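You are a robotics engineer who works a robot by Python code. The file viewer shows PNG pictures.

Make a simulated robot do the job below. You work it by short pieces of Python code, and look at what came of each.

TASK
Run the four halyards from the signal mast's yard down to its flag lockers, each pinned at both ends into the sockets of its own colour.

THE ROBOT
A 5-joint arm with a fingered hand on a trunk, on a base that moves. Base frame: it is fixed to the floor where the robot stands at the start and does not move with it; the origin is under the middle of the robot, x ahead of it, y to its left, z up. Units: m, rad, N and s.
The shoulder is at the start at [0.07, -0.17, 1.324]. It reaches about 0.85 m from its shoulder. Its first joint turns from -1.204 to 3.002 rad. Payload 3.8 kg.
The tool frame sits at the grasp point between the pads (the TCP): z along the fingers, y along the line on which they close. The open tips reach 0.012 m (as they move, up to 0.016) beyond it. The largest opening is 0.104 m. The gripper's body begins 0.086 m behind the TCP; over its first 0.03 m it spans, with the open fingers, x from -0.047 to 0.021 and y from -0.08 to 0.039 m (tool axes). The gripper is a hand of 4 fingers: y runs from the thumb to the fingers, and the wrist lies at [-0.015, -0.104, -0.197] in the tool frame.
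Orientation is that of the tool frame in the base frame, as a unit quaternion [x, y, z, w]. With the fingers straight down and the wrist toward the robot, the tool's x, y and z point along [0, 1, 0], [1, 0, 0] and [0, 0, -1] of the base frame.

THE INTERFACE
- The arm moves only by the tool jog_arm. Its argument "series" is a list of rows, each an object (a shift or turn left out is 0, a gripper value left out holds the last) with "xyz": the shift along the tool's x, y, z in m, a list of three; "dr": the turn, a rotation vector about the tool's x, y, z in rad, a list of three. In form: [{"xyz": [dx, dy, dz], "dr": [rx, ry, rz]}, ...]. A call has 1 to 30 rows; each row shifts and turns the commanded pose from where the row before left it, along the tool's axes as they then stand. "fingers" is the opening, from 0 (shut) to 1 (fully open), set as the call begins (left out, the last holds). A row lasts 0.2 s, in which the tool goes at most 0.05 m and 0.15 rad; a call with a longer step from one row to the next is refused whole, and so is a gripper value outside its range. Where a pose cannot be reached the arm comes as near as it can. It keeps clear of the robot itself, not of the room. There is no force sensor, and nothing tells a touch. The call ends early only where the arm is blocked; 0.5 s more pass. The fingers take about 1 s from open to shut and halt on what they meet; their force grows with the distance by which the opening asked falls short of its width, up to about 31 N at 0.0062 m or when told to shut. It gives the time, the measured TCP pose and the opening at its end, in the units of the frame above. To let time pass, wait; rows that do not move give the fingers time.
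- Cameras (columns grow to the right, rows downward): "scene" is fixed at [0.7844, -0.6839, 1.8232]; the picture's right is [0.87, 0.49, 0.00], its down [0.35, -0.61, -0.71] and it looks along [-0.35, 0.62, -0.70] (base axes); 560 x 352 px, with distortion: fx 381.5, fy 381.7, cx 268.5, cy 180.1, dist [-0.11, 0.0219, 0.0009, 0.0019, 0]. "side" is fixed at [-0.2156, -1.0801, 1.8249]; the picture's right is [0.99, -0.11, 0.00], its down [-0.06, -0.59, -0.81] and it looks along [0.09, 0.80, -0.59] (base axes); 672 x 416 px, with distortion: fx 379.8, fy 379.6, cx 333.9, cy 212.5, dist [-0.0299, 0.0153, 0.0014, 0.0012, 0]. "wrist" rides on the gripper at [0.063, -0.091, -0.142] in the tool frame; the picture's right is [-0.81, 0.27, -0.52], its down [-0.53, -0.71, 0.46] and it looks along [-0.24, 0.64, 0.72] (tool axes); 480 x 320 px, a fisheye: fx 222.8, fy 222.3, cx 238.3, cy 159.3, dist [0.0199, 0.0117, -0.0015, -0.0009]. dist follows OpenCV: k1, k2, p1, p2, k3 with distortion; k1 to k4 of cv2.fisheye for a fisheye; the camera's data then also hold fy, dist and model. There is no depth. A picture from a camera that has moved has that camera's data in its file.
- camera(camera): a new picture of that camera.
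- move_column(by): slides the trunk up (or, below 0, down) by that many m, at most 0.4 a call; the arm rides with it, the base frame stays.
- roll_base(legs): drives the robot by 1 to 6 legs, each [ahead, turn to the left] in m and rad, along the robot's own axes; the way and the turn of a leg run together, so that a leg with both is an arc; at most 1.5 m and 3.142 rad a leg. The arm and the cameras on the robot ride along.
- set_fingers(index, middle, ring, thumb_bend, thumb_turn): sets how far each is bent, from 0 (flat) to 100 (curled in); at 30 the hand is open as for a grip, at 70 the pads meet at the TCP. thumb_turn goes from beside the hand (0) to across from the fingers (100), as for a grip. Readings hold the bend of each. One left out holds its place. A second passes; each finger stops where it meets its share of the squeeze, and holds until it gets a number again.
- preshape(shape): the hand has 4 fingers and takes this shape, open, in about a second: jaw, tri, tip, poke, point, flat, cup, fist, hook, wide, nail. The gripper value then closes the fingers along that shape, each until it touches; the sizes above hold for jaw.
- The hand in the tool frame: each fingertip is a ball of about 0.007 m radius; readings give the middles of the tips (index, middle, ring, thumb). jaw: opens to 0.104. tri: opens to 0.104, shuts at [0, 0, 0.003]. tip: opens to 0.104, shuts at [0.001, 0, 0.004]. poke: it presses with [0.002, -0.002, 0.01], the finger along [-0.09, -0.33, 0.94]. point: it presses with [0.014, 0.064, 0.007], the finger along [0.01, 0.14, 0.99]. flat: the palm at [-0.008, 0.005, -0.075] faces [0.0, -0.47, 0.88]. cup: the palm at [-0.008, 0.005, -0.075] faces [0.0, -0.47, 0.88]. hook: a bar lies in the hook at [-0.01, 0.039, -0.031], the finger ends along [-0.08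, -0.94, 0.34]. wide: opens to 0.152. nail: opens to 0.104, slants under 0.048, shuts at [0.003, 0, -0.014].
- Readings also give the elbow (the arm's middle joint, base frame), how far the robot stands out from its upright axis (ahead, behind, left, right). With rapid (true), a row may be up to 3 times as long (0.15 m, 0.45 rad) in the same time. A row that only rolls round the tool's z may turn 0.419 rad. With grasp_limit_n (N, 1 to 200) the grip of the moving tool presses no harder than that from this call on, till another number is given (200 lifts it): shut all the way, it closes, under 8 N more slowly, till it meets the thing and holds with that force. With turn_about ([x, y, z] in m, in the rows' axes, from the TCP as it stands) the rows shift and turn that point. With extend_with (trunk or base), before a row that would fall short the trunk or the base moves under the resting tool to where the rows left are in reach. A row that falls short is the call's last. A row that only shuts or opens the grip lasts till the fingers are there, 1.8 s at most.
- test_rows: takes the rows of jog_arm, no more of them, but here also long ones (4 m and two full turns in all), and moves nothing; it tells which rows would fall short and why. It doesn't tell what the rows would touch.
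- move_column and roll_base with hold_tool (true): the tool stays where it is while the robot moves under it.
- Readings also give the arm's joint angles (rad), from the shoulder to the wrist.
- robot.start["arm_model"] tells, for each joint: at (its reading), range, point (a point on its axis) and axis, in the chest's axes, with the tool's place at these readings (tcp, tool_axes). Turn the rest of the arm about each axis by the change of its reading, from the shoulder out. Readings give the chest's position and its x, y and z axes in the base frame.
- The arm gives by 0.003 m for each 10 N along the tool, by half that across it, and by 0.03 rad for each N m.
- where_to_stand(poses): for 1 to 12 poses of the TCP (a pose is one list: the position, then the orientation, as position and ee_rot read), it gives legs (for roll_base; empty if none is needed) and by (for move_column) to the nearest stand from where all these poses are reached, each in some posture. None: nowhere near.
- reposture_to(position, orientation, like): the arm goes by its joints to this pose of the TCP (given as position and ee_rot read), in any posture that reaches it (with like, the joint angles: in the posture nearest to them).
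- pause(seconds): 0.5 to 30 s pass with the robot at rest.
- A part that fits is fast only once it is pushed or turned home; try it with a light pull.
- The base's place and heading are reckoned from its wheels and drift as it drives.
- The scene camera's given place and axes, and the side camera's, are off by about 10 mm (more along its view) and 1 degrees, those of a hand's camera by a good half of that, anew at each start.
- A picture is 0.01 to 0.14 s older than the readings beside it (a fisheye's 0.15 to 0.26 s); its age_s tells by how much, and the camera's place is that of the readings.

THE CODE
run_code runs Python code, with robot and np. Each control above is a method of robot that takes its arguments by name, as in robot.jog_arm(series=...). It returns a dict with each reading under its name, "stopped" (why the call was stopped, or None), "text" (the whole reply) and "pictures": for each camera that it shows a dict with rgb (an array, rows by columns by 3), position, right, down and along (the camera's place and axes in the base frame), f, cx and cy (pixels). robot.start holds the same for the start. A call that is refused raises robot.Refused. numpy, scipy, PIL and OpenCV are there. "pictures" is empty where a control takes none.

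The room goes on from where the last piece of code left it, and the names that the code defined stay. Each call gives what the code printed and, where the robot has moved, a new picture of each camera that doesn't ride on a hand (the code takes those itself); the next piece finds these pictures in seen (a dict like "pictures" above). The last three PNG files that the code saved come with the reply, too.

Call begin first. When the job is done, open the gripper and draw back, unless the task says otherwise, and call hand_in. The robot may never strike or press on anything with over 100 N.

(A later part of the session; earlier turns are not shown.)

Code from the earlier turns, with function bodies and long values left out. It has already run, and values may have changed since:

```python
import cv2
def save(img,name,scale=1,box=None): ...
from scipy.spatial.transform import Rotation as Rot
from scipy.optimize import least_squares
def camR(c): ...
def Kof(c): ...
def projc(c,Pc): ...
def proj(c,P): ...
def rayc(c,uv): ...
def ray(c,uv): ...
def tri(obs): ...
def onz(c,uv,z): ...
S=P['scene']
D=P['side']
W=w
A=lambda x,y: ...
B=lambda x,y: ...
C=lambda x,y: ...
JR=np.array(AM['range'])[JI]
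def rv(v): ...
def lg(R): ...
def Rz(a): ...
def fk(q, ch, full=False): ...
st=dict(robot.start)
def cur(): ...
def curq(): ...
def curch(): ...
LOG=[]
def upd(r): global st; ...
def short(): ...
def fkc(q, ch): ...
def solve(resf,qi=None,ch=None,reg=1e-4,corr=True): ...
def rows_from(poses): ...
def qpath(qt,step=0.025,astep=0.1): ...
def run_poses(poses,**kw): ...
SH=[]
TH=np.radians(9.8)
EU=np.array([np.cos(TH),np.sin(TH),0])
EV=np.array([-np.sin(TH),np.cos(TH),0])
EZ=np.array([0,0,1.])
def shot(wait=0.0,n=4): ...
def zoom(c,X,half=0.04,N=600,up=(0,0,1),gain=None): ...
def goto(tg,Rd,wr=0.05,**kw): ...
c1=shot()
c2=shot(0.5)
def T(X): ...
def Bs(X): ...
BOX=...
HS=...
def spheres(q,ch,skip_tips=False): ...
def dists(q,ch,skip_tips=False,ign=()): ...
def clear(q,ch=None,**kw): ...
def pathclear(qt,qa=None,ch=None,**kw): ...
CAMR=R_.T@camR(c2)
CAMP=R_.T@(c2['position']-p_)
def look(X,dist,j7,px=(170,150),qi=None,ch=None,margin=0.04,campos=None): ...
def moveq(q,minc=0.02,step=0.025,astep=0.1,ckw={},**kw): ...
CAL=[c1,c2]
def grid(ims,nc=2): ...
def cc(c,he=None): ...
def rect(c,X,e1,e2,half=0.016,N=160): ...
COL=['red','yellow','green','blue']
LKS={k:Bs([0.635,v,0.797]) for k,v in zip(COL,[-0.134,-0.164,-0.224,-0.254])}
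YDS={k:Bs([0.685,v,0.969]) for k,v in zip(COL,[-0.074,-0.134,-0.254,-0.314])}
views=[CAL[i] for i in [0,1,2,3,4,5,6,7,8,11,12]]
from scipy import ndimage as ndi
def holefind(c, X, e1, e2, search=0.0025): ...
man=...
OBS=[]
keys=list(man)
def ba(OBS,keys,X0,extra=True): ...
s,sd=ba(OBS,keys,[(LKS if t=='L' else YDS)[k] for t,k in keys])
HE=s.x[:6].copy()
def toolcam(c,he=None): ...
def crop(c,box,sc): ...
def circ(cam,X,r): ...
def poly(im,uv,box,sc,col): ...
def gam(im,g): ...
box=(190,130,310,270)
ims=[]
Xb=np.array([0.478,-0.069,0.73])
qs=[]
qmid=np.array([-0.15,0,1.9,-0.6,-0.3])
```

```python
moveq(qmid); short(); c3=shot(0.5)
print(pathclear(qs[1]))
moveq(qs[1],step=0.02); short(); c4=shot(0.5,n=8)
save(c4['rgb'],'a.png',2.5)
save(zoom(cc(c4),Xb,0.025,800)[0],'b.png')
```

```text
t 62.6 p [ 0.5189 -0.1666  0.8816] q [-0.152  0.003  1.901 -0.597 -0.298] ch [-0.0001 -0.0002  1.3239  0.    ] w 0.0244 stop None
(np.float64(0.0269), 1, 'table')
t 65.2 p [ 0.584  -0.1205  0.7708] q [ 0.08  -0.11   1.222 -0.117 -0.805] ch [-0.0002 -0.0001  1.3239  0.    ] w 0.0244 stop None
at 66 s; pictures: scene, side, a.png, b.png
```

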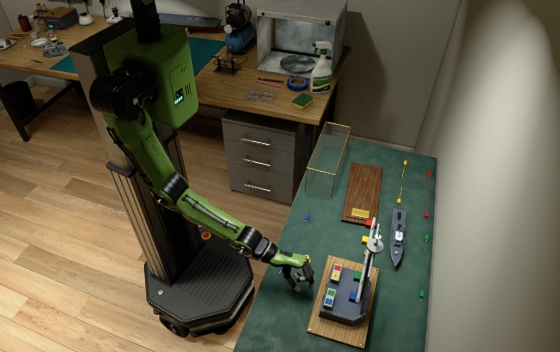

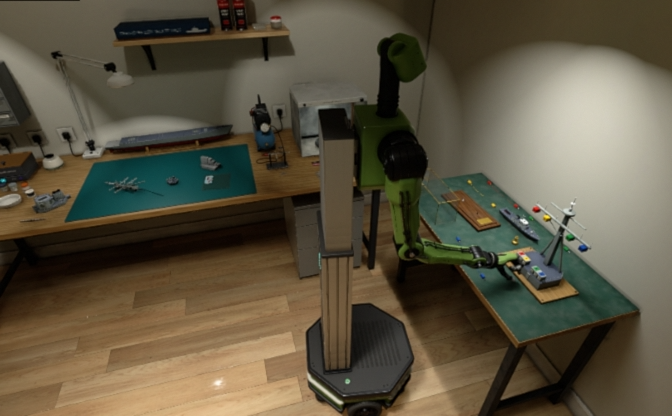

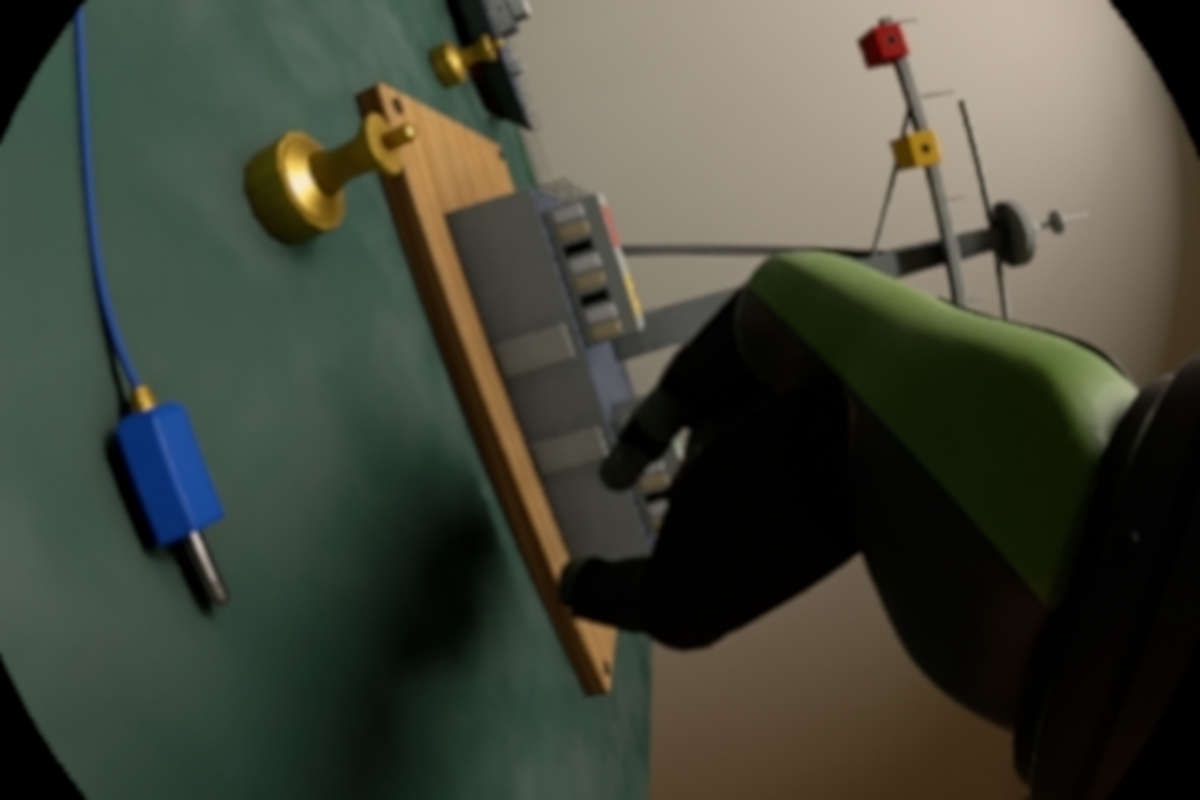

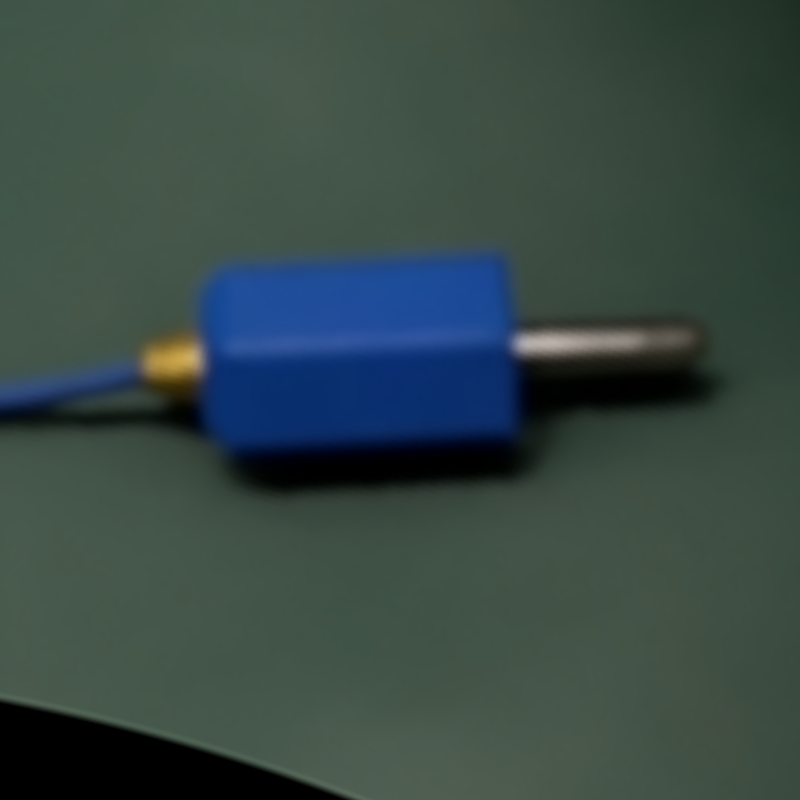

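```python
def hull_model(cam,Pc,Rp,L=0.020,Wd=0.010,rr=0.0015,pl=0.012,pr=0.002):
    # Pc: centre of the body; Rp columns: pin axis, side, side
    t=np.linspace(0,2*np.pi,32,endpoint=False)+np.pi/32
    sq=np.c_[np.sign(np.cos(t))*(Wd/2-rr)+rr*np.cos(t),np.sign(np.sin(t))*(Wd/2-rr)+rr*np.sin(t)]
    ci=np.c_[np.cos(t),np.sin(t)]
    ring=lambda x,s:np.c_[np.full(len(s),x),s]
    body=np.vstack([ring(L/2,sq),ring(-L/2+0.0015,sq),ring(-L/2,sq*0.75)])
    pin=np.vstack([ring(L/2,ci*pr),ring(L/2+pl-0.0012,ci*pr),ring(L/2+pl,ci*pr*0.45)])
    fer=np.vstack([ring(-L/2,ci*0.0022),ring(-L/2-0.004,ci*0.0014)])
    out=[]
    for Q in (body,pin,fer):
        uv=proj(cam,Pc+Q@Rp.T).astype(np.float32); h=cv2.convexHull(uv)[:,0]; out.append(np.vstack([h,h[:1]]))
    uv=proj(cam,Pc+ring(L/2,sq)@Rp.T); out.append(np.vstack([uv,uv[:1]]))
    return out
def colmask(rgb,col):
    r,g,b=[np.asarray(rgb,np.float32)[...,i] for i in range(3)]; s=r+g+b+12
    return {'blue':(b-(r+g)/2)/s,'red':(r-(g+b)/2)/s,'green':(g-(r+b)/2)/s,'yellow':((r+g)/2-b)/s}[col]
def blob(c,X,col,rad=0.02):
    uv=proj(c,X)[0]; rp=rad/np.linalg.norm(X-c['position'])*c['f']*1.1
    H,Wd=c['rgb'].shape[:2]; yy,xx=np.mgrid[:H,:Wd]; m=np.hypot(xx-uv[0],yy-uv[1])<rp
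    g=ndi.gaussian_filter(colmask(c['rgb'],col),0.5); bg=np.median(g[m]); top=np.percentile(g[m],98)
    w=np.clip((g-bg)/(top-bg),0,1)*m; lab,n=ndi.label(w>0.5); i=np.argmax(ndi.sum(w>0.5,lab,range(1,n+1)))+1
    mm=ndi.binary_dilation(ndi.binary_opening(lab==i,iterations=1),iterations=1); w=np.clip((w-0.3)/0.4,0,1)*mm
    return np.array([(w*xx).sum(),(w*yy).sum()])/w.sum()
vs=[cc(c) for c in (c1,c2,c3,c4,CAL[4])]
ob=[(c,blob(c,Xb,'blue')) for c in vs]
Xb2,e=tri(ob); print(Xb2,e)
def Rplug(head):
    p=np.array([np.cos(head),np.sin(head),0]); return np.array([p,np.cross(EZ,p),EZ]).T
def overlay(cam,Pc,Rp,half=22,sc=12,g=0.7,extra=None):
    uv=proj(cam,Pc)[0]; box=(uv[0]-half,uv[1]-half,uv[0]+half,uv[1]+half)
    im=gam(crop(cam,box,sc),g)
    for h in hull_model(cam,Pc,Rp): poly(im,h,box,sc,(255,0,255))
    if extra is not None:
        for h in extra: poly(im,h,box,sc,(0,255,255))
    return im[:int(2*half*sc)-1,:int(2*half*sc)-1]
Rp=Rplug(np.radians(-87))
save(grid([overlay(c,Xb2,Rp,half=h,sc=230/h)[:455,:455] for c,h in zip(vs,[30,30,30,60,30])],3),'a.png')
```

```text
[ 0.4833 -0.0661  0.7235] [[-0.2, -1.0], [0.6, -1.1], [0.7, -0.2], [-4.5, 0.4], [1.1, -0.1]]
at 66 s; pictures: a.png
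```

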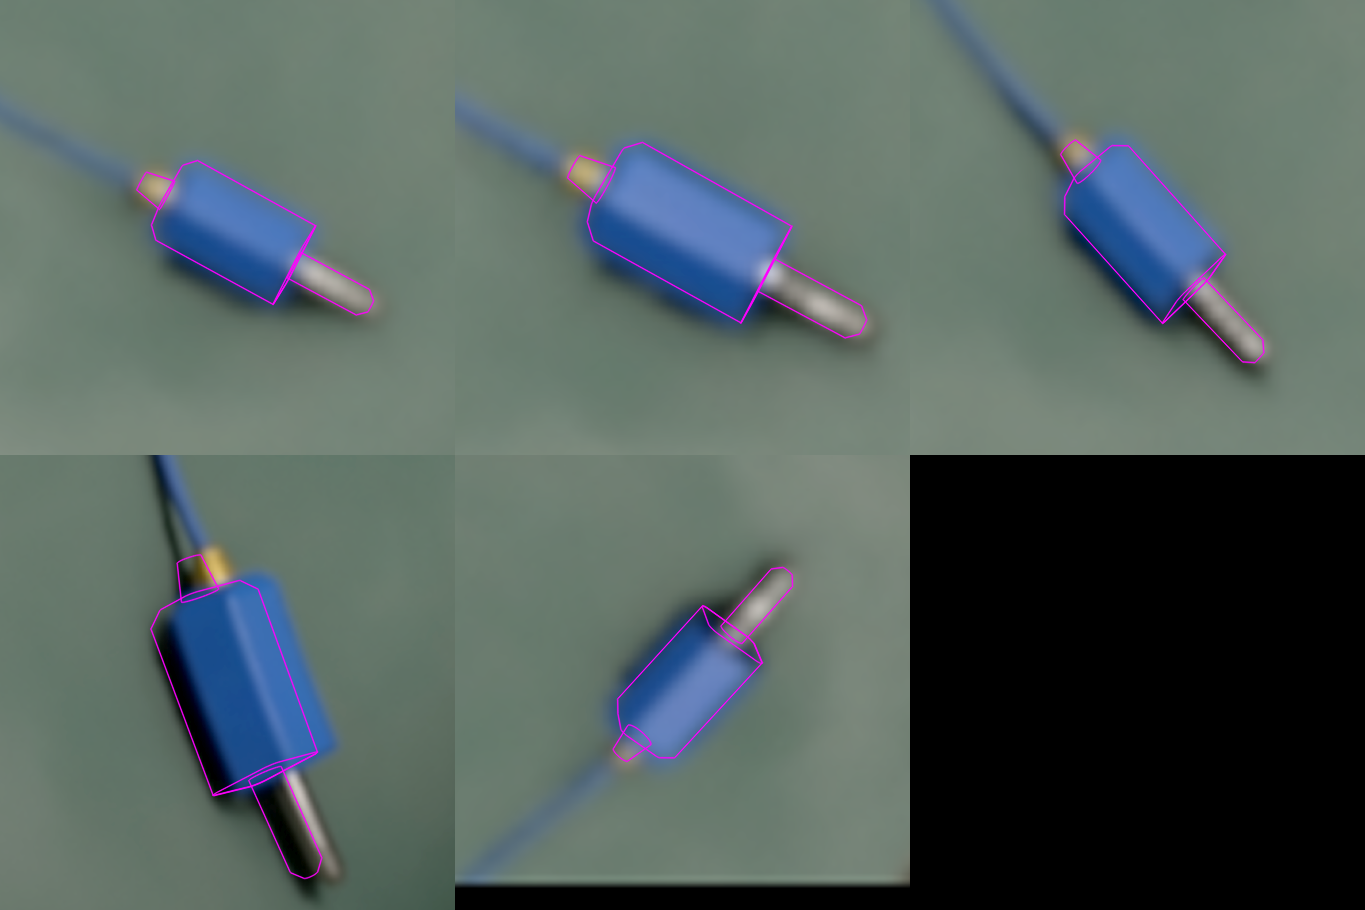

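```python
allv=[c1,c2]+CAL[2:9]+[CAL[11],CAL[12],c3,c4]
SCR={i:Bs([u,v,0.732]) for i,(u,v) in enumerate([(0.602,-0.061),(0.602,-0.324),(0.762,-0.061),(0.762,-0.324)])}
rows=[]
for i in SCR: rows.append(np.hstack([rect(cc(c),SCR[i],-EV,-EU,N=110)[0] for c in allv]))
for k in COL: rows.append(np.hstack([rect(cc(c),LKS[k],-EV,-EU,N=110)[0] for c in allv]))
for k in COL: rows.append(np.hstack([rect(cc(c),YDS[k],-EV,-EZ,N=110)[0] for c in allv]))
save(np.clip(np.vstack(rows),0,255),'a.png')
```

```text
at 66 s; pictures: a.png
```

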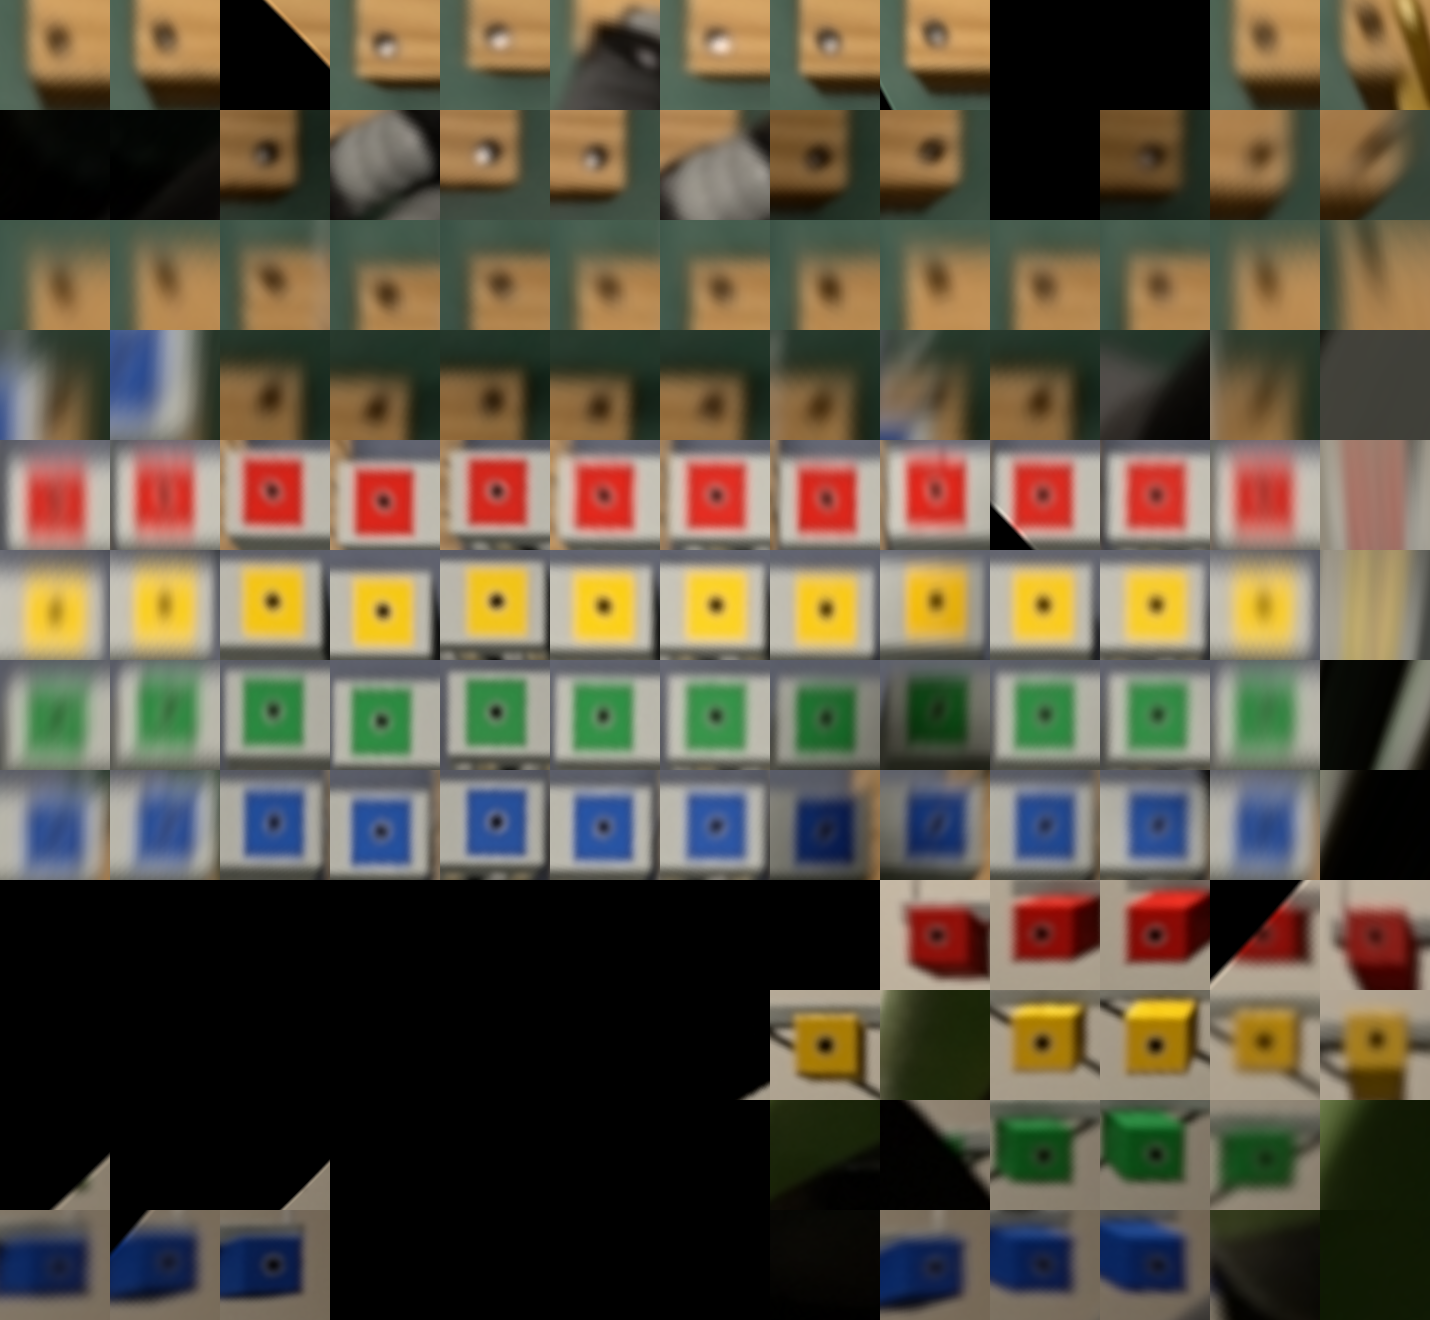

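```python
def screwfind(c,X,search=0.004):
    half=0.010;N=160;s_=2*half/N
    im,uv,G=rect(c,X,-EV,-EU,half,N)
    g=im[...,0]-im[...,2]
    d=ndi.gaussian_filter(g,0.0012/s_)-ndi.gaussian_filter(g,0.0025/s_)
    yy,xx=np.mgrid[:N,:N]; m=np.hypot(xx-N/2,yy-N/2)*s_<search
    d2=np.where(m,d,1e9); i,j=np.unravel_index(d2.argmin(),d2.shape)
    wgt=np.maximum(0.4*d[i,j]-d,0)*(np.hypot(xx-j,yy-i)*s_<0.004)
    Xc=(G*wgt[...,None]).sum((0,1))/wgt.sum()
    return proj(c,Xc)[0],Xc,d[i,j]
vis={('S',0):[0,1,3,4,6,7,8,11],('S',1):[2,4,5,7,8,10,11],('S',2):[2,3,4,5,6,7,8,9,10],('S',3):[2,3,4,5,6,7,9],
('L','red'):[2,3,4,5,6,7,8,9,10],('L','yellow'):[0,1,2,3,4,5,6,7,8,9,10,11],('L','green'):[2,3,4,5,6,7,9,10],('L','blue'):[2,3,4,5,6,9,10],
('Y','red'):[8,9,10,12],('Y','yellow'):[7,9,10,11,12],('Y','green'):[9,10,11],('Y','blue'):[1,2,8,9,10]}
for i in SCR: SCR[i]=SCR[i]+Bs([0.002,0.0,0])
OB=[]
for k,l in vis.items():
    for i in l:
        c=cc(allv[i])
        if k[0]=='S': uv=screwfind(c,SCR[k[1]])[0]
        elif k[0]=='L': uv=holefind(c,LKS[k[1]],-EV,-EU)[0]
        else: uv=holefind(c,YDS[k[1]],-EV,-EZ)[0]
        OB.append((i,k,uv,0.4 if k[0]=='S' else 0.25))
for i in (0,1,4,11,12): OB.append((i,('P',0),blob(cc(allv[i]),Xb2,'blue'),0.6))
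def model(m):
    # m: x,y,z,th,a1,a2,du,dz,b1,b2,su1,su2,sv,sz
    o=np.array(m[:3]);R=Rz(m[3]);d={}
    for k,a,b in zip(COL,[m[5],m[4],-m[4],-m[5]],[m[9],m[8],-m[8],-m[9]]):
        d[('L',k)]=o+R@[0,a,0]; d[('Y',k)]=o+R@[m[6],b,m[7]]
    for i,(u,v) in enumerate([(m[10],m[12]),(m[10],-m[12]),(m[11],m[12]),(m[11],-m[12])]): d[('S',i)]=o+R@[u,v,m[13]]
    return d
def pert(c,d):
    e=dict(c); Rc=camR(c); e['position']=c['position']+d[3:]; e['right'],e['down'],e['along']=(rv(d[:3])@Rc).T; return e
FT=[(np.array(CAL[3]['st']['fingertips'][0]),np.array([190+346/6,130+345/6])),(np.array(CAL[3]['st']['fingertips'][3]),np.array([190+256/6,130+606/6]))]
nv=len(allv)
def f(x):
    he=x[:6];M=model(x[6:20]);M[('P',0)]=x[20:23];D_=x[23:].reshape(nv,6)
    cams=[pert(cc(c,he),d) for c,d in zip(allv,D_)]
    r=[(proj(cams[i],M[k])[0]-uv)/sg for i,k,uv,sg in OB]
    tc=toolcam(c1,he)
    r+=[(proj(tc,X)[0]-uv)/0.8 for X,uv in FT]
    return np.r_[np.concatenate(r),he[:3]/0.012,he[3:]/0.007,(D_[:,:3]/0.004).ravel(),(D_[:,3:]/0.0007).ravel()]
x0=np.r_[HE,(LKS['yellow']+LKS['green'])/2,TH,0.03,0.06,0.048,0.167,0.06,0.12,-0.033,0.127,0.131,-0.061,Xb2,np.zeros(6*nv)]
s2=least_squares(f,x0,loss='soft_l1',x_scale=1e-3)
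sd=np.sqrt(np.diag(np.linalg.inv(s2.jac.T@s2.jac)))
print(s2.x[:6],sd[:6]);print(s2.x[6:20],'\n',sd[6:20]);print(s2.x[20:23],sd[20:23]);print(np.sqrt(np.mean(s2.fun[:2*len(OB)]**2)));print(s2.x[23:].reshape(nv,6))
```

```text
[-0.0029 -0.0106  0.0005 -0.0001  0.008   0.004 ] [0.002  0.0019 0.0018 0.0004 0.0005 0.0007]
[ 0.6598 -0.0807  0.7934  0.1667  0.0299  0.0597  0.0473  0.1673  0.0598  0.1197 -0.032   0.1209  0.1301 -0.0599] 
 [0.001  0.0004 0.0009 0.0024 0.0002 0.0003 0.0007 0.0008 0.0003 0.0006 0.0004 0.001  0.0007 0.0006]
[ 0.4816 -0.066   0.7252] [0.0009 0.0005 0.0015]
2.1826970082000647
[[ 0.0008  0.0001  0.0004  0.      0.0002 -0.    ]
 [ 0.0001  0.003  -0.0001  0.0007 -0.0001 -0.0005]
 [-0.001  -0.0003  0.0005 -0.0004 -0.0009 -0.0006]
 [-0.0017  0.0017 -0.002   0.0008 -0.0004  0.0012]
 [ 0.0007 -0.0003  0.0014 -0.0017  0.0001  0.0001]
 [ 0.0001  0.0001 -0.0003 -0.0001  0.0001  0.0002]
 [ 0.0012  0.0014 -0.001  -0.0002  0.0001  0.0002]
 [ 0.0003 -0.0007  0.0001  0.0003  0.0002  0.0009]
 [-0.0011 -0.0012  0.0009 -0.0005  0.0002 -0.0001]
 [ 0.0002 -0.0026 -0.0006  0.0004 -0.0001 -0.0002]
 [ 0.0014 -0.0022  0.0016  0.0001  0.0005 -0.0002]
 [-0.0006 -0.0001 -0.      0.0005 -0.0001 -0.0001]
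 [ 0.0004  0.0014 -0.0001 -0.0011  0.     -0.0004]]
at 66 s; pictures: none, as the robot has not moved
```

```python
e=s2.fun[:2*len(OB)].reshape(-1,2)
print([(o[0],o[1],np.round(x,1)) for o,x in zip(OB,e) if np.linalg.norm(x)>2.2])
OB=[o for o,x in zip(OB,e) if np.linalg.norm(x)<=2.5]
s2=least_squares(f,s2.x,loss='soft_l1',x_scale=1e-3)
print(s2.x[:6]);print(s2.x[6:20]);print(s2.x[20:23]);print(np.sqrt(np.mean(s2.fun[:2*len(OB)]**2)))
HE=s2.x[:6].copy(); MP=s2.x[6:20].copy(); MM=model(MP)
TH=MP[3]; EU=np.array([np.cos(TH),np.sin(TH),0]); EV=np.array([-np.sin(TH),np.cos(TH),0]); TF=np.array([EU,EV,EZ])
for k,v in MM.items(): print(k,v,T(v))
ZT=0.7205
for c in (W,):
    c['tool']=LOG[0][2:]; 
for c in (W,c1,c3):
    c=cc(c); X=onz(c,blob(c,np.array([0.467,0.163,0.726]),'blue',0.025),ZT+0.005); print(X,T(X))
save(grid([c3['rgb'],CAL[5]['rgb']]),'a.png',1.5)
```

```text
[(3, ('S', 2), array([-0.4, 13.4])), (3, ('S', 3), array([ 3.8, 12.2])), (5, ('S', 3), array([11.1, -7.1])), (6, ('S', 3), array([ 6.7, 10.9])), (7, ('S', 3), array([-6.7, 10. ]))]
[-0.003  -0.0115  0.0001 -0.0002  0.0083  0.0042]
[ 0.6599 -0.0807  0.7931  0.1661  0.0299  0.0597  0.0476  0.1672  0.0599  0.1197 -0.032   0.1199  0.1301 -0.0599]
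[ 0.4816 -0.0661  0.7253]
0.26670134126162187
('L', 'red') [ 0.6501 -0.0218  0.7931] [ 0.6375 -0.1289  0.7931]
('Y', 'red') [0.6871 0.0452 0.9603] [ 0.6851 -0.0689  0.9603]
('L', 'yellow') [ 0.655  -0.0512  0.7931] [ 0.6375 -0.1588  0.7931]
('Y', 'yellow') [ 0.6969 -0.0138  0.9603] [ 0.6851 -0.1288  0.9603]
('L', 'green') [ 0.6649 -0.1101  0.7931] [ 0.6375 -0.2185  0.7931]
('Y', 'green') [ 0.7167 -0.1319  0.9603] [ 0.6851 -0.2485  0.9603]
('L', 'blue') [ 0.6698 -0.1395  0.7931] [ 0.6375 -0.2483  0.7931]
('Y', 'blue') [ 0.7266 -0.1909  0.9603] [ 0.6851 -0.3083  0.9603]
('S', 0) [0.6069 0.0424 0.7332] [ 0.6056 -0.0585  0.7332]
('S', 1) [ 0.6499 -0.2143  0.7332] [ 0.6056 -0.3188  0.7332]
('S', 2) [0.7567 0.0675 0.7332] [ 0.7574 -0.0585  0.7332]
('S', 3) [ 0.7997 -0.1892  0.7332] [ 0.7574 -0.3188  0.7332]
[0.4674 0.1684 0.7255] [0.4888 0.0888 0.7255]
[0.4668 0.1685 0.7255] [0.4882 0.089  0.7255]
numpy/_core/fromnumeric.py:3860: RuntimeWarning: Mean of empty slice.
  return _methods._mean(a, axis=axis, dtype=dtype,
numpy/_core/_methods.py:144: RuntimeWarning: invalid value encountered in divide
  ret = ret.dtype.type(ret / rcount)
Traceback (most recent call last):
  File "code19", line 14, in <module>
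    c=cc(c); X=onz(c,blob(c,np.array([0.467,0.163,0.726]),'blue',0.025),ZT+0.005); print(X,T(X))
                     ~~~~^^^^^^^^^^^^^^^^^^^^^^^^^^^^^^^^^^^^^^^^^^^^^^
  File "code16", line 22, in blob
    g=ndi.gaussian_filter(colmask(c['rgb'],col),0.5); bg=np.median(g[m]); top=np.percentile(g[m],98)
                                                                              ~~~~~~~~~~~~~^^^^^^^^^
IndexError: index -1 is out of bounds for axis 0 with size 0
at 66 s; pictures: none, as the robot has not moved
```

```python
def setbox():
    global BOX
    BOX={'table':([0.405,-0.45,0.68],[0.93,0.63,0.7205]),'wall':([0.93,-2,0],[1.5,2,3]),'board':([0.597,-0.327,0.72],[0.766,-0.05,0.733]),
'deck':([0.62,-0.278,0.72],[0.755,-0.098,0.775]),'lockers':([0.624,-0.264,0.72],[0.651,-0.113,0.7935]),'mast':([0.695,-0.204,0.72],[0.75,-0.174,1.10]),'legs':([0.72,-0.255,0.72],[0.755,-0.125,0.93]),
'yard':([0.685,-0.325,0.95],[0.725,-0.053,1.0]),'top':([0.70,-0.27,0.99],[0.75,-0.11,1.045]),'ship':([0.78,-0.035,0.72],[0.845,0.24,0.80]),'glass':([0.425,0.20,0.72],[0.555,0.57,0.855]),
'plinth':([0.58,0.10,0.72],[0.73,0.47,0.76]),'brass1':([0.516,-0.108,0.72],[0.552,-0.072,0.768]),'brass2':([0.70,-0.01,0.72],[0.75,0.04,0.768])}
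setbox()
moveq(qmid)
moveq(np.array([-0.1,0.05,2.1,-0.5,-0.3]))
upd(robot.jog_arm(series=[{}],fingers=0.10))
for al in [20,30,40,50]:
    a=np.radians(al); d=np.array([-np.sin(a),0,np.cos(a)])
    q,res=solve(lambda p,R:np.r_[R@d-[1,0,0],0.3*(p-[0.50,-0.17,1.2])],qi=[0,0.2,2.0,0,0.6])
    print(al,q,res,pathclear(q))
```

```text
20 [-0.1455  0.4961  2.1829  0.2335  0.441 ] [-0.  0. -0.  0.  0. -0.] (np.float64(0.1539), 2, 'yard')
30 [-0.1143  0.4789  2.076   0.4004  0.6938] [-0. -0. -0.  0.  0.  0.] (np.float64(0.1539), 2, 'yard')
40 [-0.0627  0.3945  1.9374  0.6022  0.92  ] [-0. -0. -0. -0.  0.  0.] (np.float64(0.1531), 0, 'yard')
50 [0.0075 0.3058 1.785  0.8094 1.1074] [-0. -0. -0. -0.  0.  0.] (np.float64(0.1503), 0, 'yard')
at 70 s; pictures: scene, side
```

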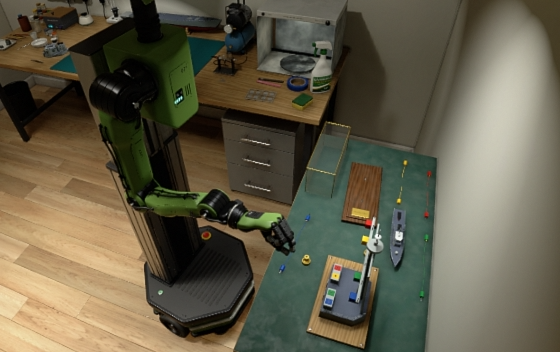

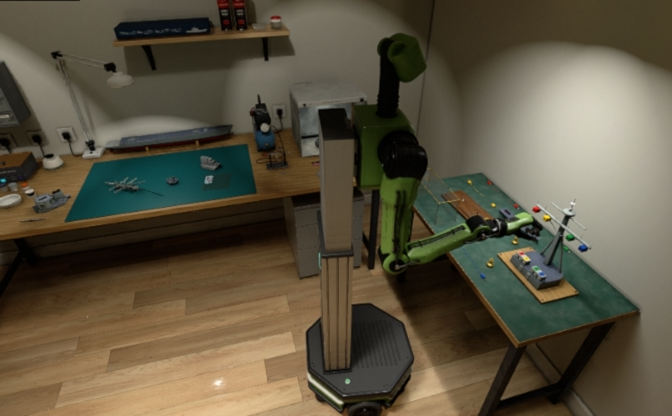

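```python
def support():
    p,R=cur(); d=R.T@np.array([1.,0,0]); ft=np.array(st['fingertips'])
    return d,st['stands out'][0]+st['chest position'][0]-p[0],ft[[0,3]]@d
ims=[]
for al in [0,20,30,40,50,60,75]:
    a=np.radians(al); d=np.array([-np.sin(a),0,np.cos(a)])
    q,res=solve(lambda p,R:np.r_[R@d-[1,0,0],0.3*(p-[0.50,-0.17,1.2])],qi=[0,0.2,2.0,0,0.6])
    moveq(q,step=0.04,astep=0.14); print(al,*support())
    if al in (0,30,60):
        for cam in ('scene','side'):
            cs=[robot.camera(camera=cam)['pictures'][cam] for _ in range(4)]; c=dict(cs[0]); c['rgb']=np.mean([x['rgb'] for x in cs],0)
            uv=proj(c,cur()[0])[0]; ims.append(gam(crop(c,(uv[0]-60,uv[1]-40,uv[0]+30,uv[1]+50),5),0.6)[:448,:448])
save(grid(ims[0::2]+ims[1::2],3),'a.png')
```

```text
0 [-0.002  -0.0003  1.    ] 0.013100000000000112 [0.0036 0.0026]
20 [-0.3429  0.0012  0.9394] 0.01430000000000009 [0.003  0.0024]
30 [-0.4987 -0.0028  0.8668] 0.015600000000000003 [0.0025 0.0022]
40 [-0.6447 -0.0014  0.7645] 0.01649999999999996 [0.002  0.0019]
50 [-0.765   0.0022  0.6441] 0.015900000000000025 [0.0014 0.0016]
60 [-0.864  -0.0065  0.5034] 0.022600000000000064 [0.0007 0.0013]
75 [-0.9659  0.0065  0.2589] 0.03159999999999996 [-0.0001  0.0005]
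at 77 s; pictures: scene, side, a.png
```

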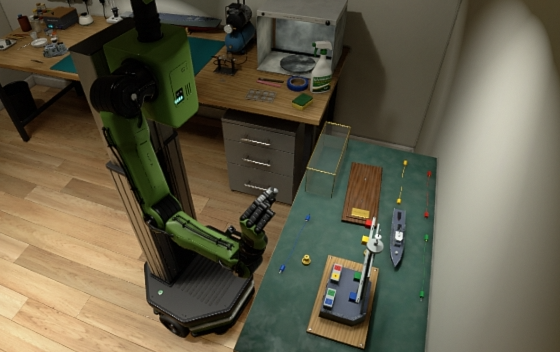

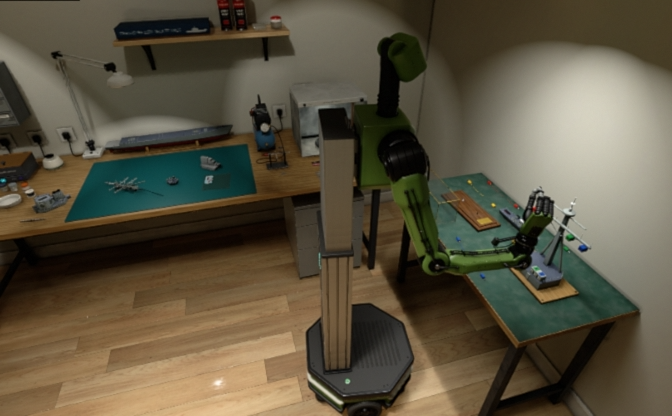

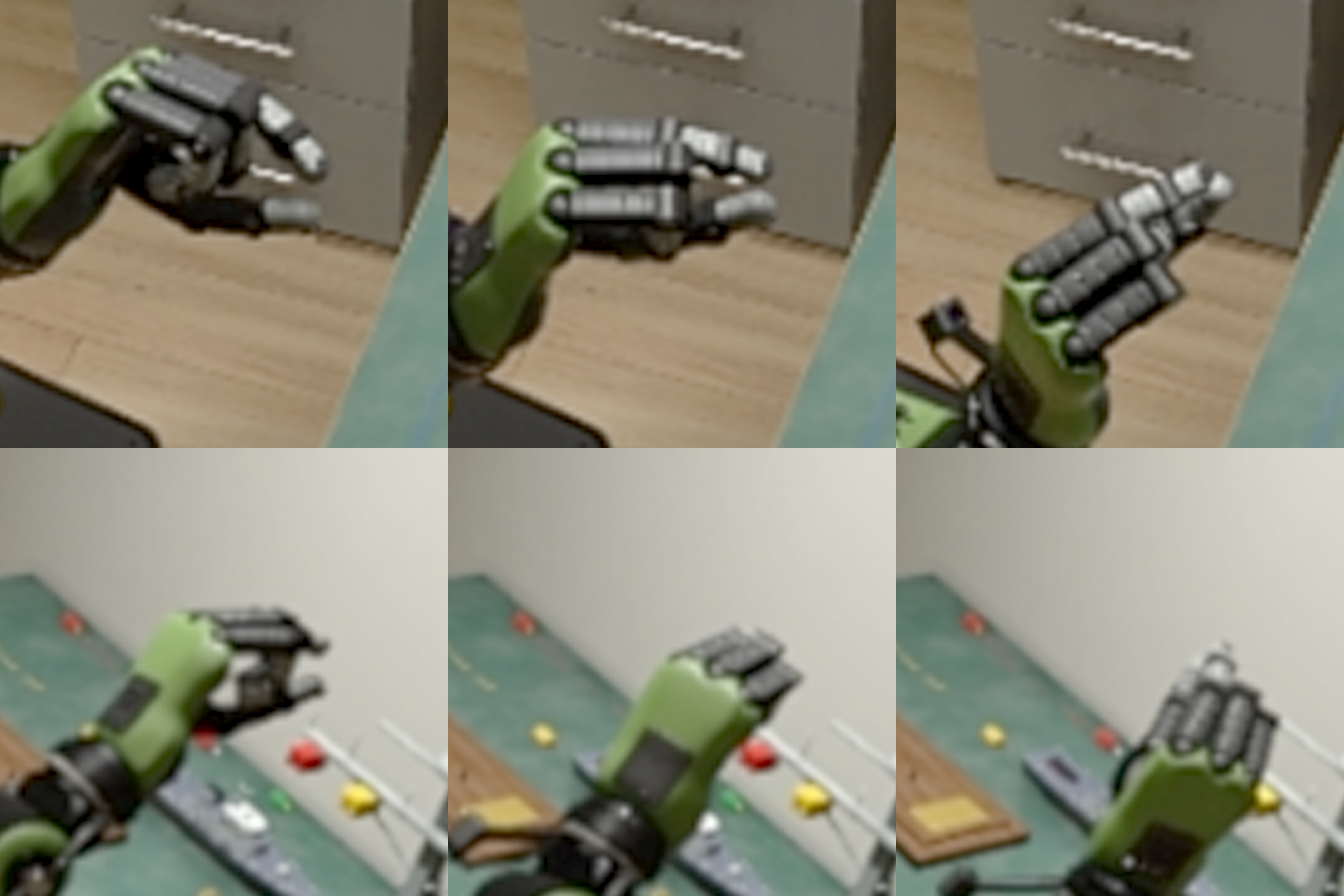

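```python
print(T(onz(S,(230,190),0)),T(onz(S,(291,205),0)),T(onz(D,(300,278),0)),T(onz(D,(371,268),0)),T(onz(D,(402,279),0)),T(onz(D,(487,415),0.1)))
print(T(onz(S,(316,121),0.74)),T(onz(S,(193,101),0.74)))
print('leg',T(onz(cc(W),C(430,622),0.0)),T(onz(cc(c1),C(470,672),0.0)))
HS[5]=[-0.01,0.02,-0.029,.011];HS[6]=[-0.029,0.02,-0.032,.011];HS[0]=[0,0.012,0.0035,.007];HS[1]=[0,-0.012,0.003,.007];HS[2]=[0.002,0.024,-0.006,.009]
AL=np.radians(35)
PIN=np.array([np.cos(AL),0,np.sin(AL)]); GC=np.array([0,0,0.0035])
def task_pick(X,head,al=AL):
    pv=np.array([np.cos(head),np.sin(head),0]); z=-EZ*np.cos(al)+pv*np.sin(al); x=pv*np.cos(al)+EZ*np.sin(al); Rd=np.array([x,np.cross(z,x),z]).T
    return lambda p,R:np.r_[p+R@GC-X,0.1*lg(Rd.T@R)]
def task_ins(X,d,pin=None,tip=None):
    pin=PIN if pin is None else pin; tip=GC+0.01*pin if tip is None else tip
    return lambda p,R:np.r_[p+R@tip-X,0.1*(R@pin-d)]
def stand(tasks,qis,b0,wb=0.01,margin=0.015,zfix=None,pref=None):
    n=len(tasks)
    def f(x):
        b=x[:3]; r=[wb*(b-b0)*[1,1,0.3]]
        tb=T([b[0],b[1],0]); r.append([5*max(tb[0]-0.33,0),5*max(tb[1]-0.30,0),5*max(-0.45-tb[1],0),5*max(0.42-np.hypot(tb[0]-0.44,tb[1]+0.40),0)])
        for i,t in enumerate(tasks):
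            q=x[3+6*i:8+6*i]; ch=np.array([b[0],b[1],x[8+6*i],b[2]])
            r.append(3*t(*fk(q,ch))); sd,_=dists(q,ch,True); r.append(2*np.minimum(sd.min(1)[5:]-margin,0)); r.append(2*np.minimum(sd.min(1)[:5]-0.001,0))
            r.append([0.05*min(q[1]-0.03,0),0.05*min(q[2]-0.8,0),0.05*max(q[2]-2.2,0),0.05*max(abs(q[3])-1.6,0),0.003*(q[1]-0.1),0.01*(x[8+6*i]-(x[8] if zfix is None else zfix))])
            if pref: r.append(pref(i,q,ch))
        return np.concatenate(r)
    x0=np.r_[b0,np.concatenate([np.r_[np.clip(q,JR[:,0]+.06,JR[:,1]-.06),1.32] for q in qis])]
    lo=np.r_[-2,-2,-4,np.tile(np.r_[JR[:,0]+.05,1.05],n)]; hi=np.r_[2,2,4,np.tile(np.r_[JR[:,1]-.05,1.47],n)]
    s=least_squares(f,x0,bounds=(lo,hi),max_nfev=150)
    b=s.x[:3]; out=[]
    print('base',b,'table',T([b[0],b[1],0])[:2],np.degrees(b[2]-TH).round(1))
    for i,t in enumerate(tasks):
        q=s.x[3+6*i:8+6*i]; ch=np.array([b[0],b[1],s.x[8+6*i],b[2]]); out.append((q,ch))
        print('  q',q,'z',ch[2].round(3),'res',np.abs(t(*fk(q,ch))).max().round(4),clear(q,ch,skip_tips=True))
    return b,out
QP=[0.2,0.1,1.4,-0.8,-0.7];QL=[0.2,0.1,1.3,-0.3,-1.3];QY=[0.5,0.1,1.5,-1.4,1.3]
XA=np.array([0.4671,0.1685,ZT+0.007])
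stand([task_pick(XA,np.radians(94))],[QP],np.array([0,0,0.]))
stand([task_ins(MM['L','blue'],-EZ)],[QL],np.array([0,0,0.]))
stand([task_ins(MM['Y','blue'],EU)],[QY],np.array([0,0,0.]))
stand([task_pick(Bs([0.52,-0.18,ZT+0.007]),TH+np.radians(70)),task_ins(MM['L','blue'],-EZ),task_ins(MM['Y','blue'],EU)],[QP,QL,QY],np.array([0,0,0.]));
```

```text
[-0.1792  0.7581  0.    ] [0.2416 0.7697 0.    ] [-0.1351  0.7181  0.    ] [0.346  0.6802 0.    ] [0.5067 0.5299 0.    ] [ 0.4862 -0.4243  0.1   ]
[0.362  0.6876 0.74  ] [-0.2824  0.6434  0.74  ]
leg [ 0.4829 -0.4035  0.    ] [ 0.4742 -0.3883  0.    ]
base [ 0.0363 -0.0296  0.738 ] table [ 0.0309 -0.0351] 32.8
  q [-0.2585  0.029   1.7387 -0.6257  0.8989] z 1.276 res 0.0012 (np.float64(0.008), 0, 'table')
base [-0.0054  0.0638  0.0592] table [0.0052 0.0638] -6.1
  q [ 0.3491  0.0924  1.6966 -0.9546 -1.0743] z 1.135 res 0.0004 (np.float64(0.0048), 0, 'lockers')
base [0.0001 0.0008 0.0061] table [0.0002 0.0008] -9.2
  q [ 0.732   0.0944  1.2852 -1.5101  1.7168] z 1.283 res 0.0016 (np.float64(0.0085), 0, 'yard')
base [ 0.0136 -0.1306  0.702 ] table [-0.0082 -0.1311] 30.7
  q [-0.3432  0.441   1.6962 -0.5481  1.4232] z 1.275 res 0.0012 (np.float64(0.008), 0, 'table')
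  q [ 0.0801  0.7589  2.2027 -1.4245 -0.2901] z 1.051 res 0.0004 (np.float64(0.0049), 0, 'lockers')
  q [ 0.138   0.6581  1.6675 -1.6006  2.3515] z 1.36 res 0.0016 (np.float64(0.0086), 0, 'yard')
at 77 s; pictures: none, as the robot has not moved
```

```python
def wrap(a): return (a+np.pi)%(2*np.pi)-np.pi
def baseplan(b,back=None):
    ch=curch(); d=np.array(b[:2])-ch[:2]; L=np.linalg.norm(d)
    if L<0.012: return [[0,float(wrap(b[2]-ch[3]))]]
    best=None
    for sg in ((1,-1) if back is None else ((-1,) if back else (1,))):
        a=np.arctan2(sg*d[1],sg*d[0]); t1=wrap(a-ch[3]); t2=wrap(b[2]-a)
        if best is None or abs(t1)+abs(t2)<best[0]: best=(abs(t1)+abs(t2),[[0,float(t1)],[float(sg*L),0],[0,float(t2)]])
    return [l for l in best[1] if abs(l[0])>0.002 or abs(l[1])>0.005]
def legsclear(legs,q=None):
    q=curq() if q is None else q; ch=curch().copy(); m=[]
    for a,t in legs:
        for i in range(20):
            ch[3]+=t/40; ch[:2]+=a/20*np.array([np.cos(ch[3]),np.sin(ch[3])]); ch[3]+=t/40; m.append(clear(q,ch))
    return min(m),ch
def drive(legs,minc=0.03,**kw):
    m,ch=legsclear(legs); print('legs',np.round(legs,3).tolist(),m,ch)
    if m[0]<minc: raise Exception('base path clearance')
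    r=upd(robot.roll_base(legs=legs,**kw))
    if r['stopped']: print('STOPPED',r['stopped'])
    short(); return r
def column(z):
    dz=z-curch()[2]; ch=curch().copy(); ch[2]=z
    m=clear(curq(),ch)
    if m[0]<0.01 and dz<0: raise Exception(f'column clearance {m}')
    if abs(dz)>0.003: upd(robot.move_column(by=float(dz)))
QT=np.array([-0.1,0.05,2.3,-1.3,0.3])
moveq(QT,step=0.04,astep=0.14); short()
drive([[0,0.74]]); print(st['text'])
c=shot(0.3); save(c['rgb'],'a.png',2)
```

```text
t 81.5 p [ 0.466  -0.1584  0.9666] q [-0.105  0.044  2.302 -1.293  0.297] ch [ 0.0004 -0.0004  1.3245  0.    ] w 0.0119 stop None
legs [[0.0, 0.74]] (np.float64(0.1269), 0, 'glass') [ 0.0004 -0.0004  1.3245  0.74  ]
t 83.9 p [0.4525 0.196  0.9683] q [-0.103  0.045  2.304 -1.295  0.297] ch [ 0.0003 -0.0006  1.3245  0.7369] w 0.0119 stop None
clock: 83.9
position: [0.4525, 0.196, 0.9683]
ee_rot: [0.49, 0.858, 0.153, -0.022]
width: 0.0119
shape: tip
bend: [66.0, 93.0, 95.0, 66.0, 100.0]
fingertips: [[0.0012, 0.0122, 0.0036], [-0.0091, -0.0037, -0.0467], [-0.0253, -0.0064, -0.0551], [0.0001, -0.0134, 0.0026]]
joint angles: [-0.103, 0.045, 0.0, 2.304, 0.0, -1.295, 0.297]
elbow: [0.1723, -0.094, 0.9857]
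trunk travel left (down, up): [-0.777, 0.163]
robot x, y, heading: [0.0018, -0.0008, 0.734]
stands out: [0.5, 0.272, 0.309, 0.309]
chest position: [0.0003, -0.0006, 1.3245]
chest axes: [[0.7405, 0.672, 0.0001], [-0.672, 0.7405, 0.0003], [0.0002, -0.0003, 1.0]]
Traceback (most recent call last):
  File "code23", line 31, in <module>
    c=shot(0.3); save(c['rgb'],'a.png',2)
  File "code5", line 3, in shot
    if wait: upd(robot.pause(seconds=wait))
                 ~~~~~~~~~~~^^^^^^^^^^^^^^
Refused: 0.3 is not a number from 0.5 to 30
at 84 s; pictures: scene, side
```

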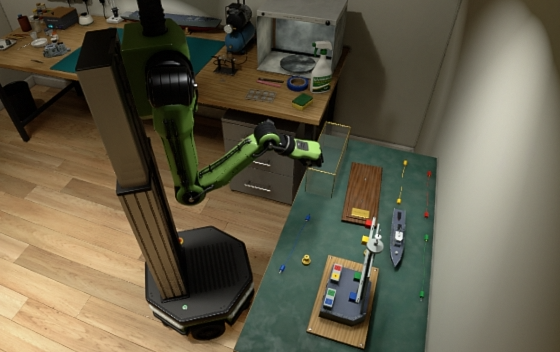

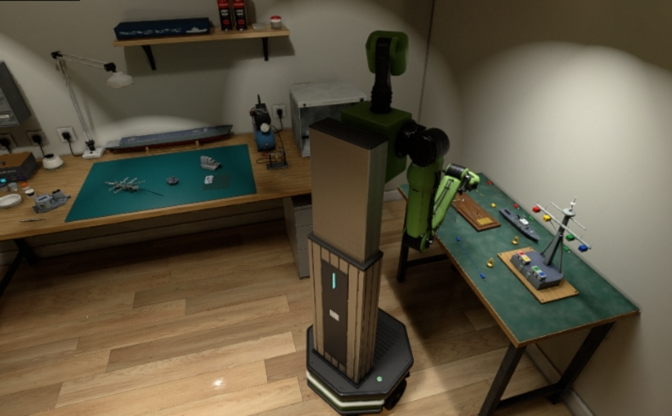

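```python
DR=np.zeros(3)  # odometry drift: true = Rz(DR[2]) reported + DR[:2]
def DRt(): return Rz(DR[2]),np.array([DR[0],DR[1],0])
def cur():
    R,t=DRt(); return R@np.array(st['position'])+t,R@Rot.from_quat(st['ee_rot']).as_matrix()
def curch():
    R,t=DRt(); a=st['chest axes'][0]
    return np.r_[R@np.array(st['chest position'])+t,np.arctan2(a[1],a[0])+DR[2]]
def shot(wait=0.5,n=4):
    if wait: upd(robot.pause(seconds=max(wait,0.5)))
    cs=[robot.camera(camera='wrist')['pictures']['wrist'] for i in range(n)]
    c=dict(cs[-1]); c['rgb']=np.mean([x['rgb'] for x in cs],axis=0).astype(np.float32); c['tool']=cur(); c['st']=st
    R,t=DRt(); c['position']=R@c['position']+t
    for k in ('right','down','along'): c[k]=R@c[k]
    c=cc(c); c['DR']=DR.copy(); SH.append(c); return c
def pickres(X,head,wa=0.003,al=AL):
    pv=np.array([np.cos(head),np.sin(head),0]); yv=np.cross(-EZ,pv)
    return lambda p,R:np.r_[p+R@GC-X,0.1*(R[:,1]-yv),wa*(np.arctan2(R[:,2]@pv,-R[2,2])-al)]
def alpha(R): return np.degrees(np.arctan2(R[2,0],-R[2,2]))
column(1.28)
q,res=solve(pickres(XA+[0,0,0.045],np.radians(94),0.1),qi=[-0.26,0.03,1.8,-0.6,0.9]); print(q,res,pathclear(q),alpha(fk(q,curch())[1]))
upd(robot.jog_arm(series=[{}],fingers=0.28))
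moveq(q); short()
c=shot(); save(c['rgb'],'a.png',2.5)
Xa=onz(c,blob(c,XA,'blue',0.025),ZT+0.005); print(Xa)
save(overlay(c,Xa,Rplug(np.radians(94)),30,12),'b.png')
```

```text
[-0.2628  0.1453  1.8588 -0.736   1.0039] [-0.0005  0.0004 -0.0001  0.0002 -0.004   0.0029 -0.0023] (np.float64(0.0432), 1, 'table') 33.82275046671168
t 88.2 p [0.466  0.1676 0.7735] q [-0.264  0.147  1.861 -0.735  1.   ] ch [-0.0001  0.0003  1.2814  0.736 ] w 0.0311 stop None
[0.4775 0.1713 0.7255]
at 89 s; pictures: scene, side, a.png, b.png
```

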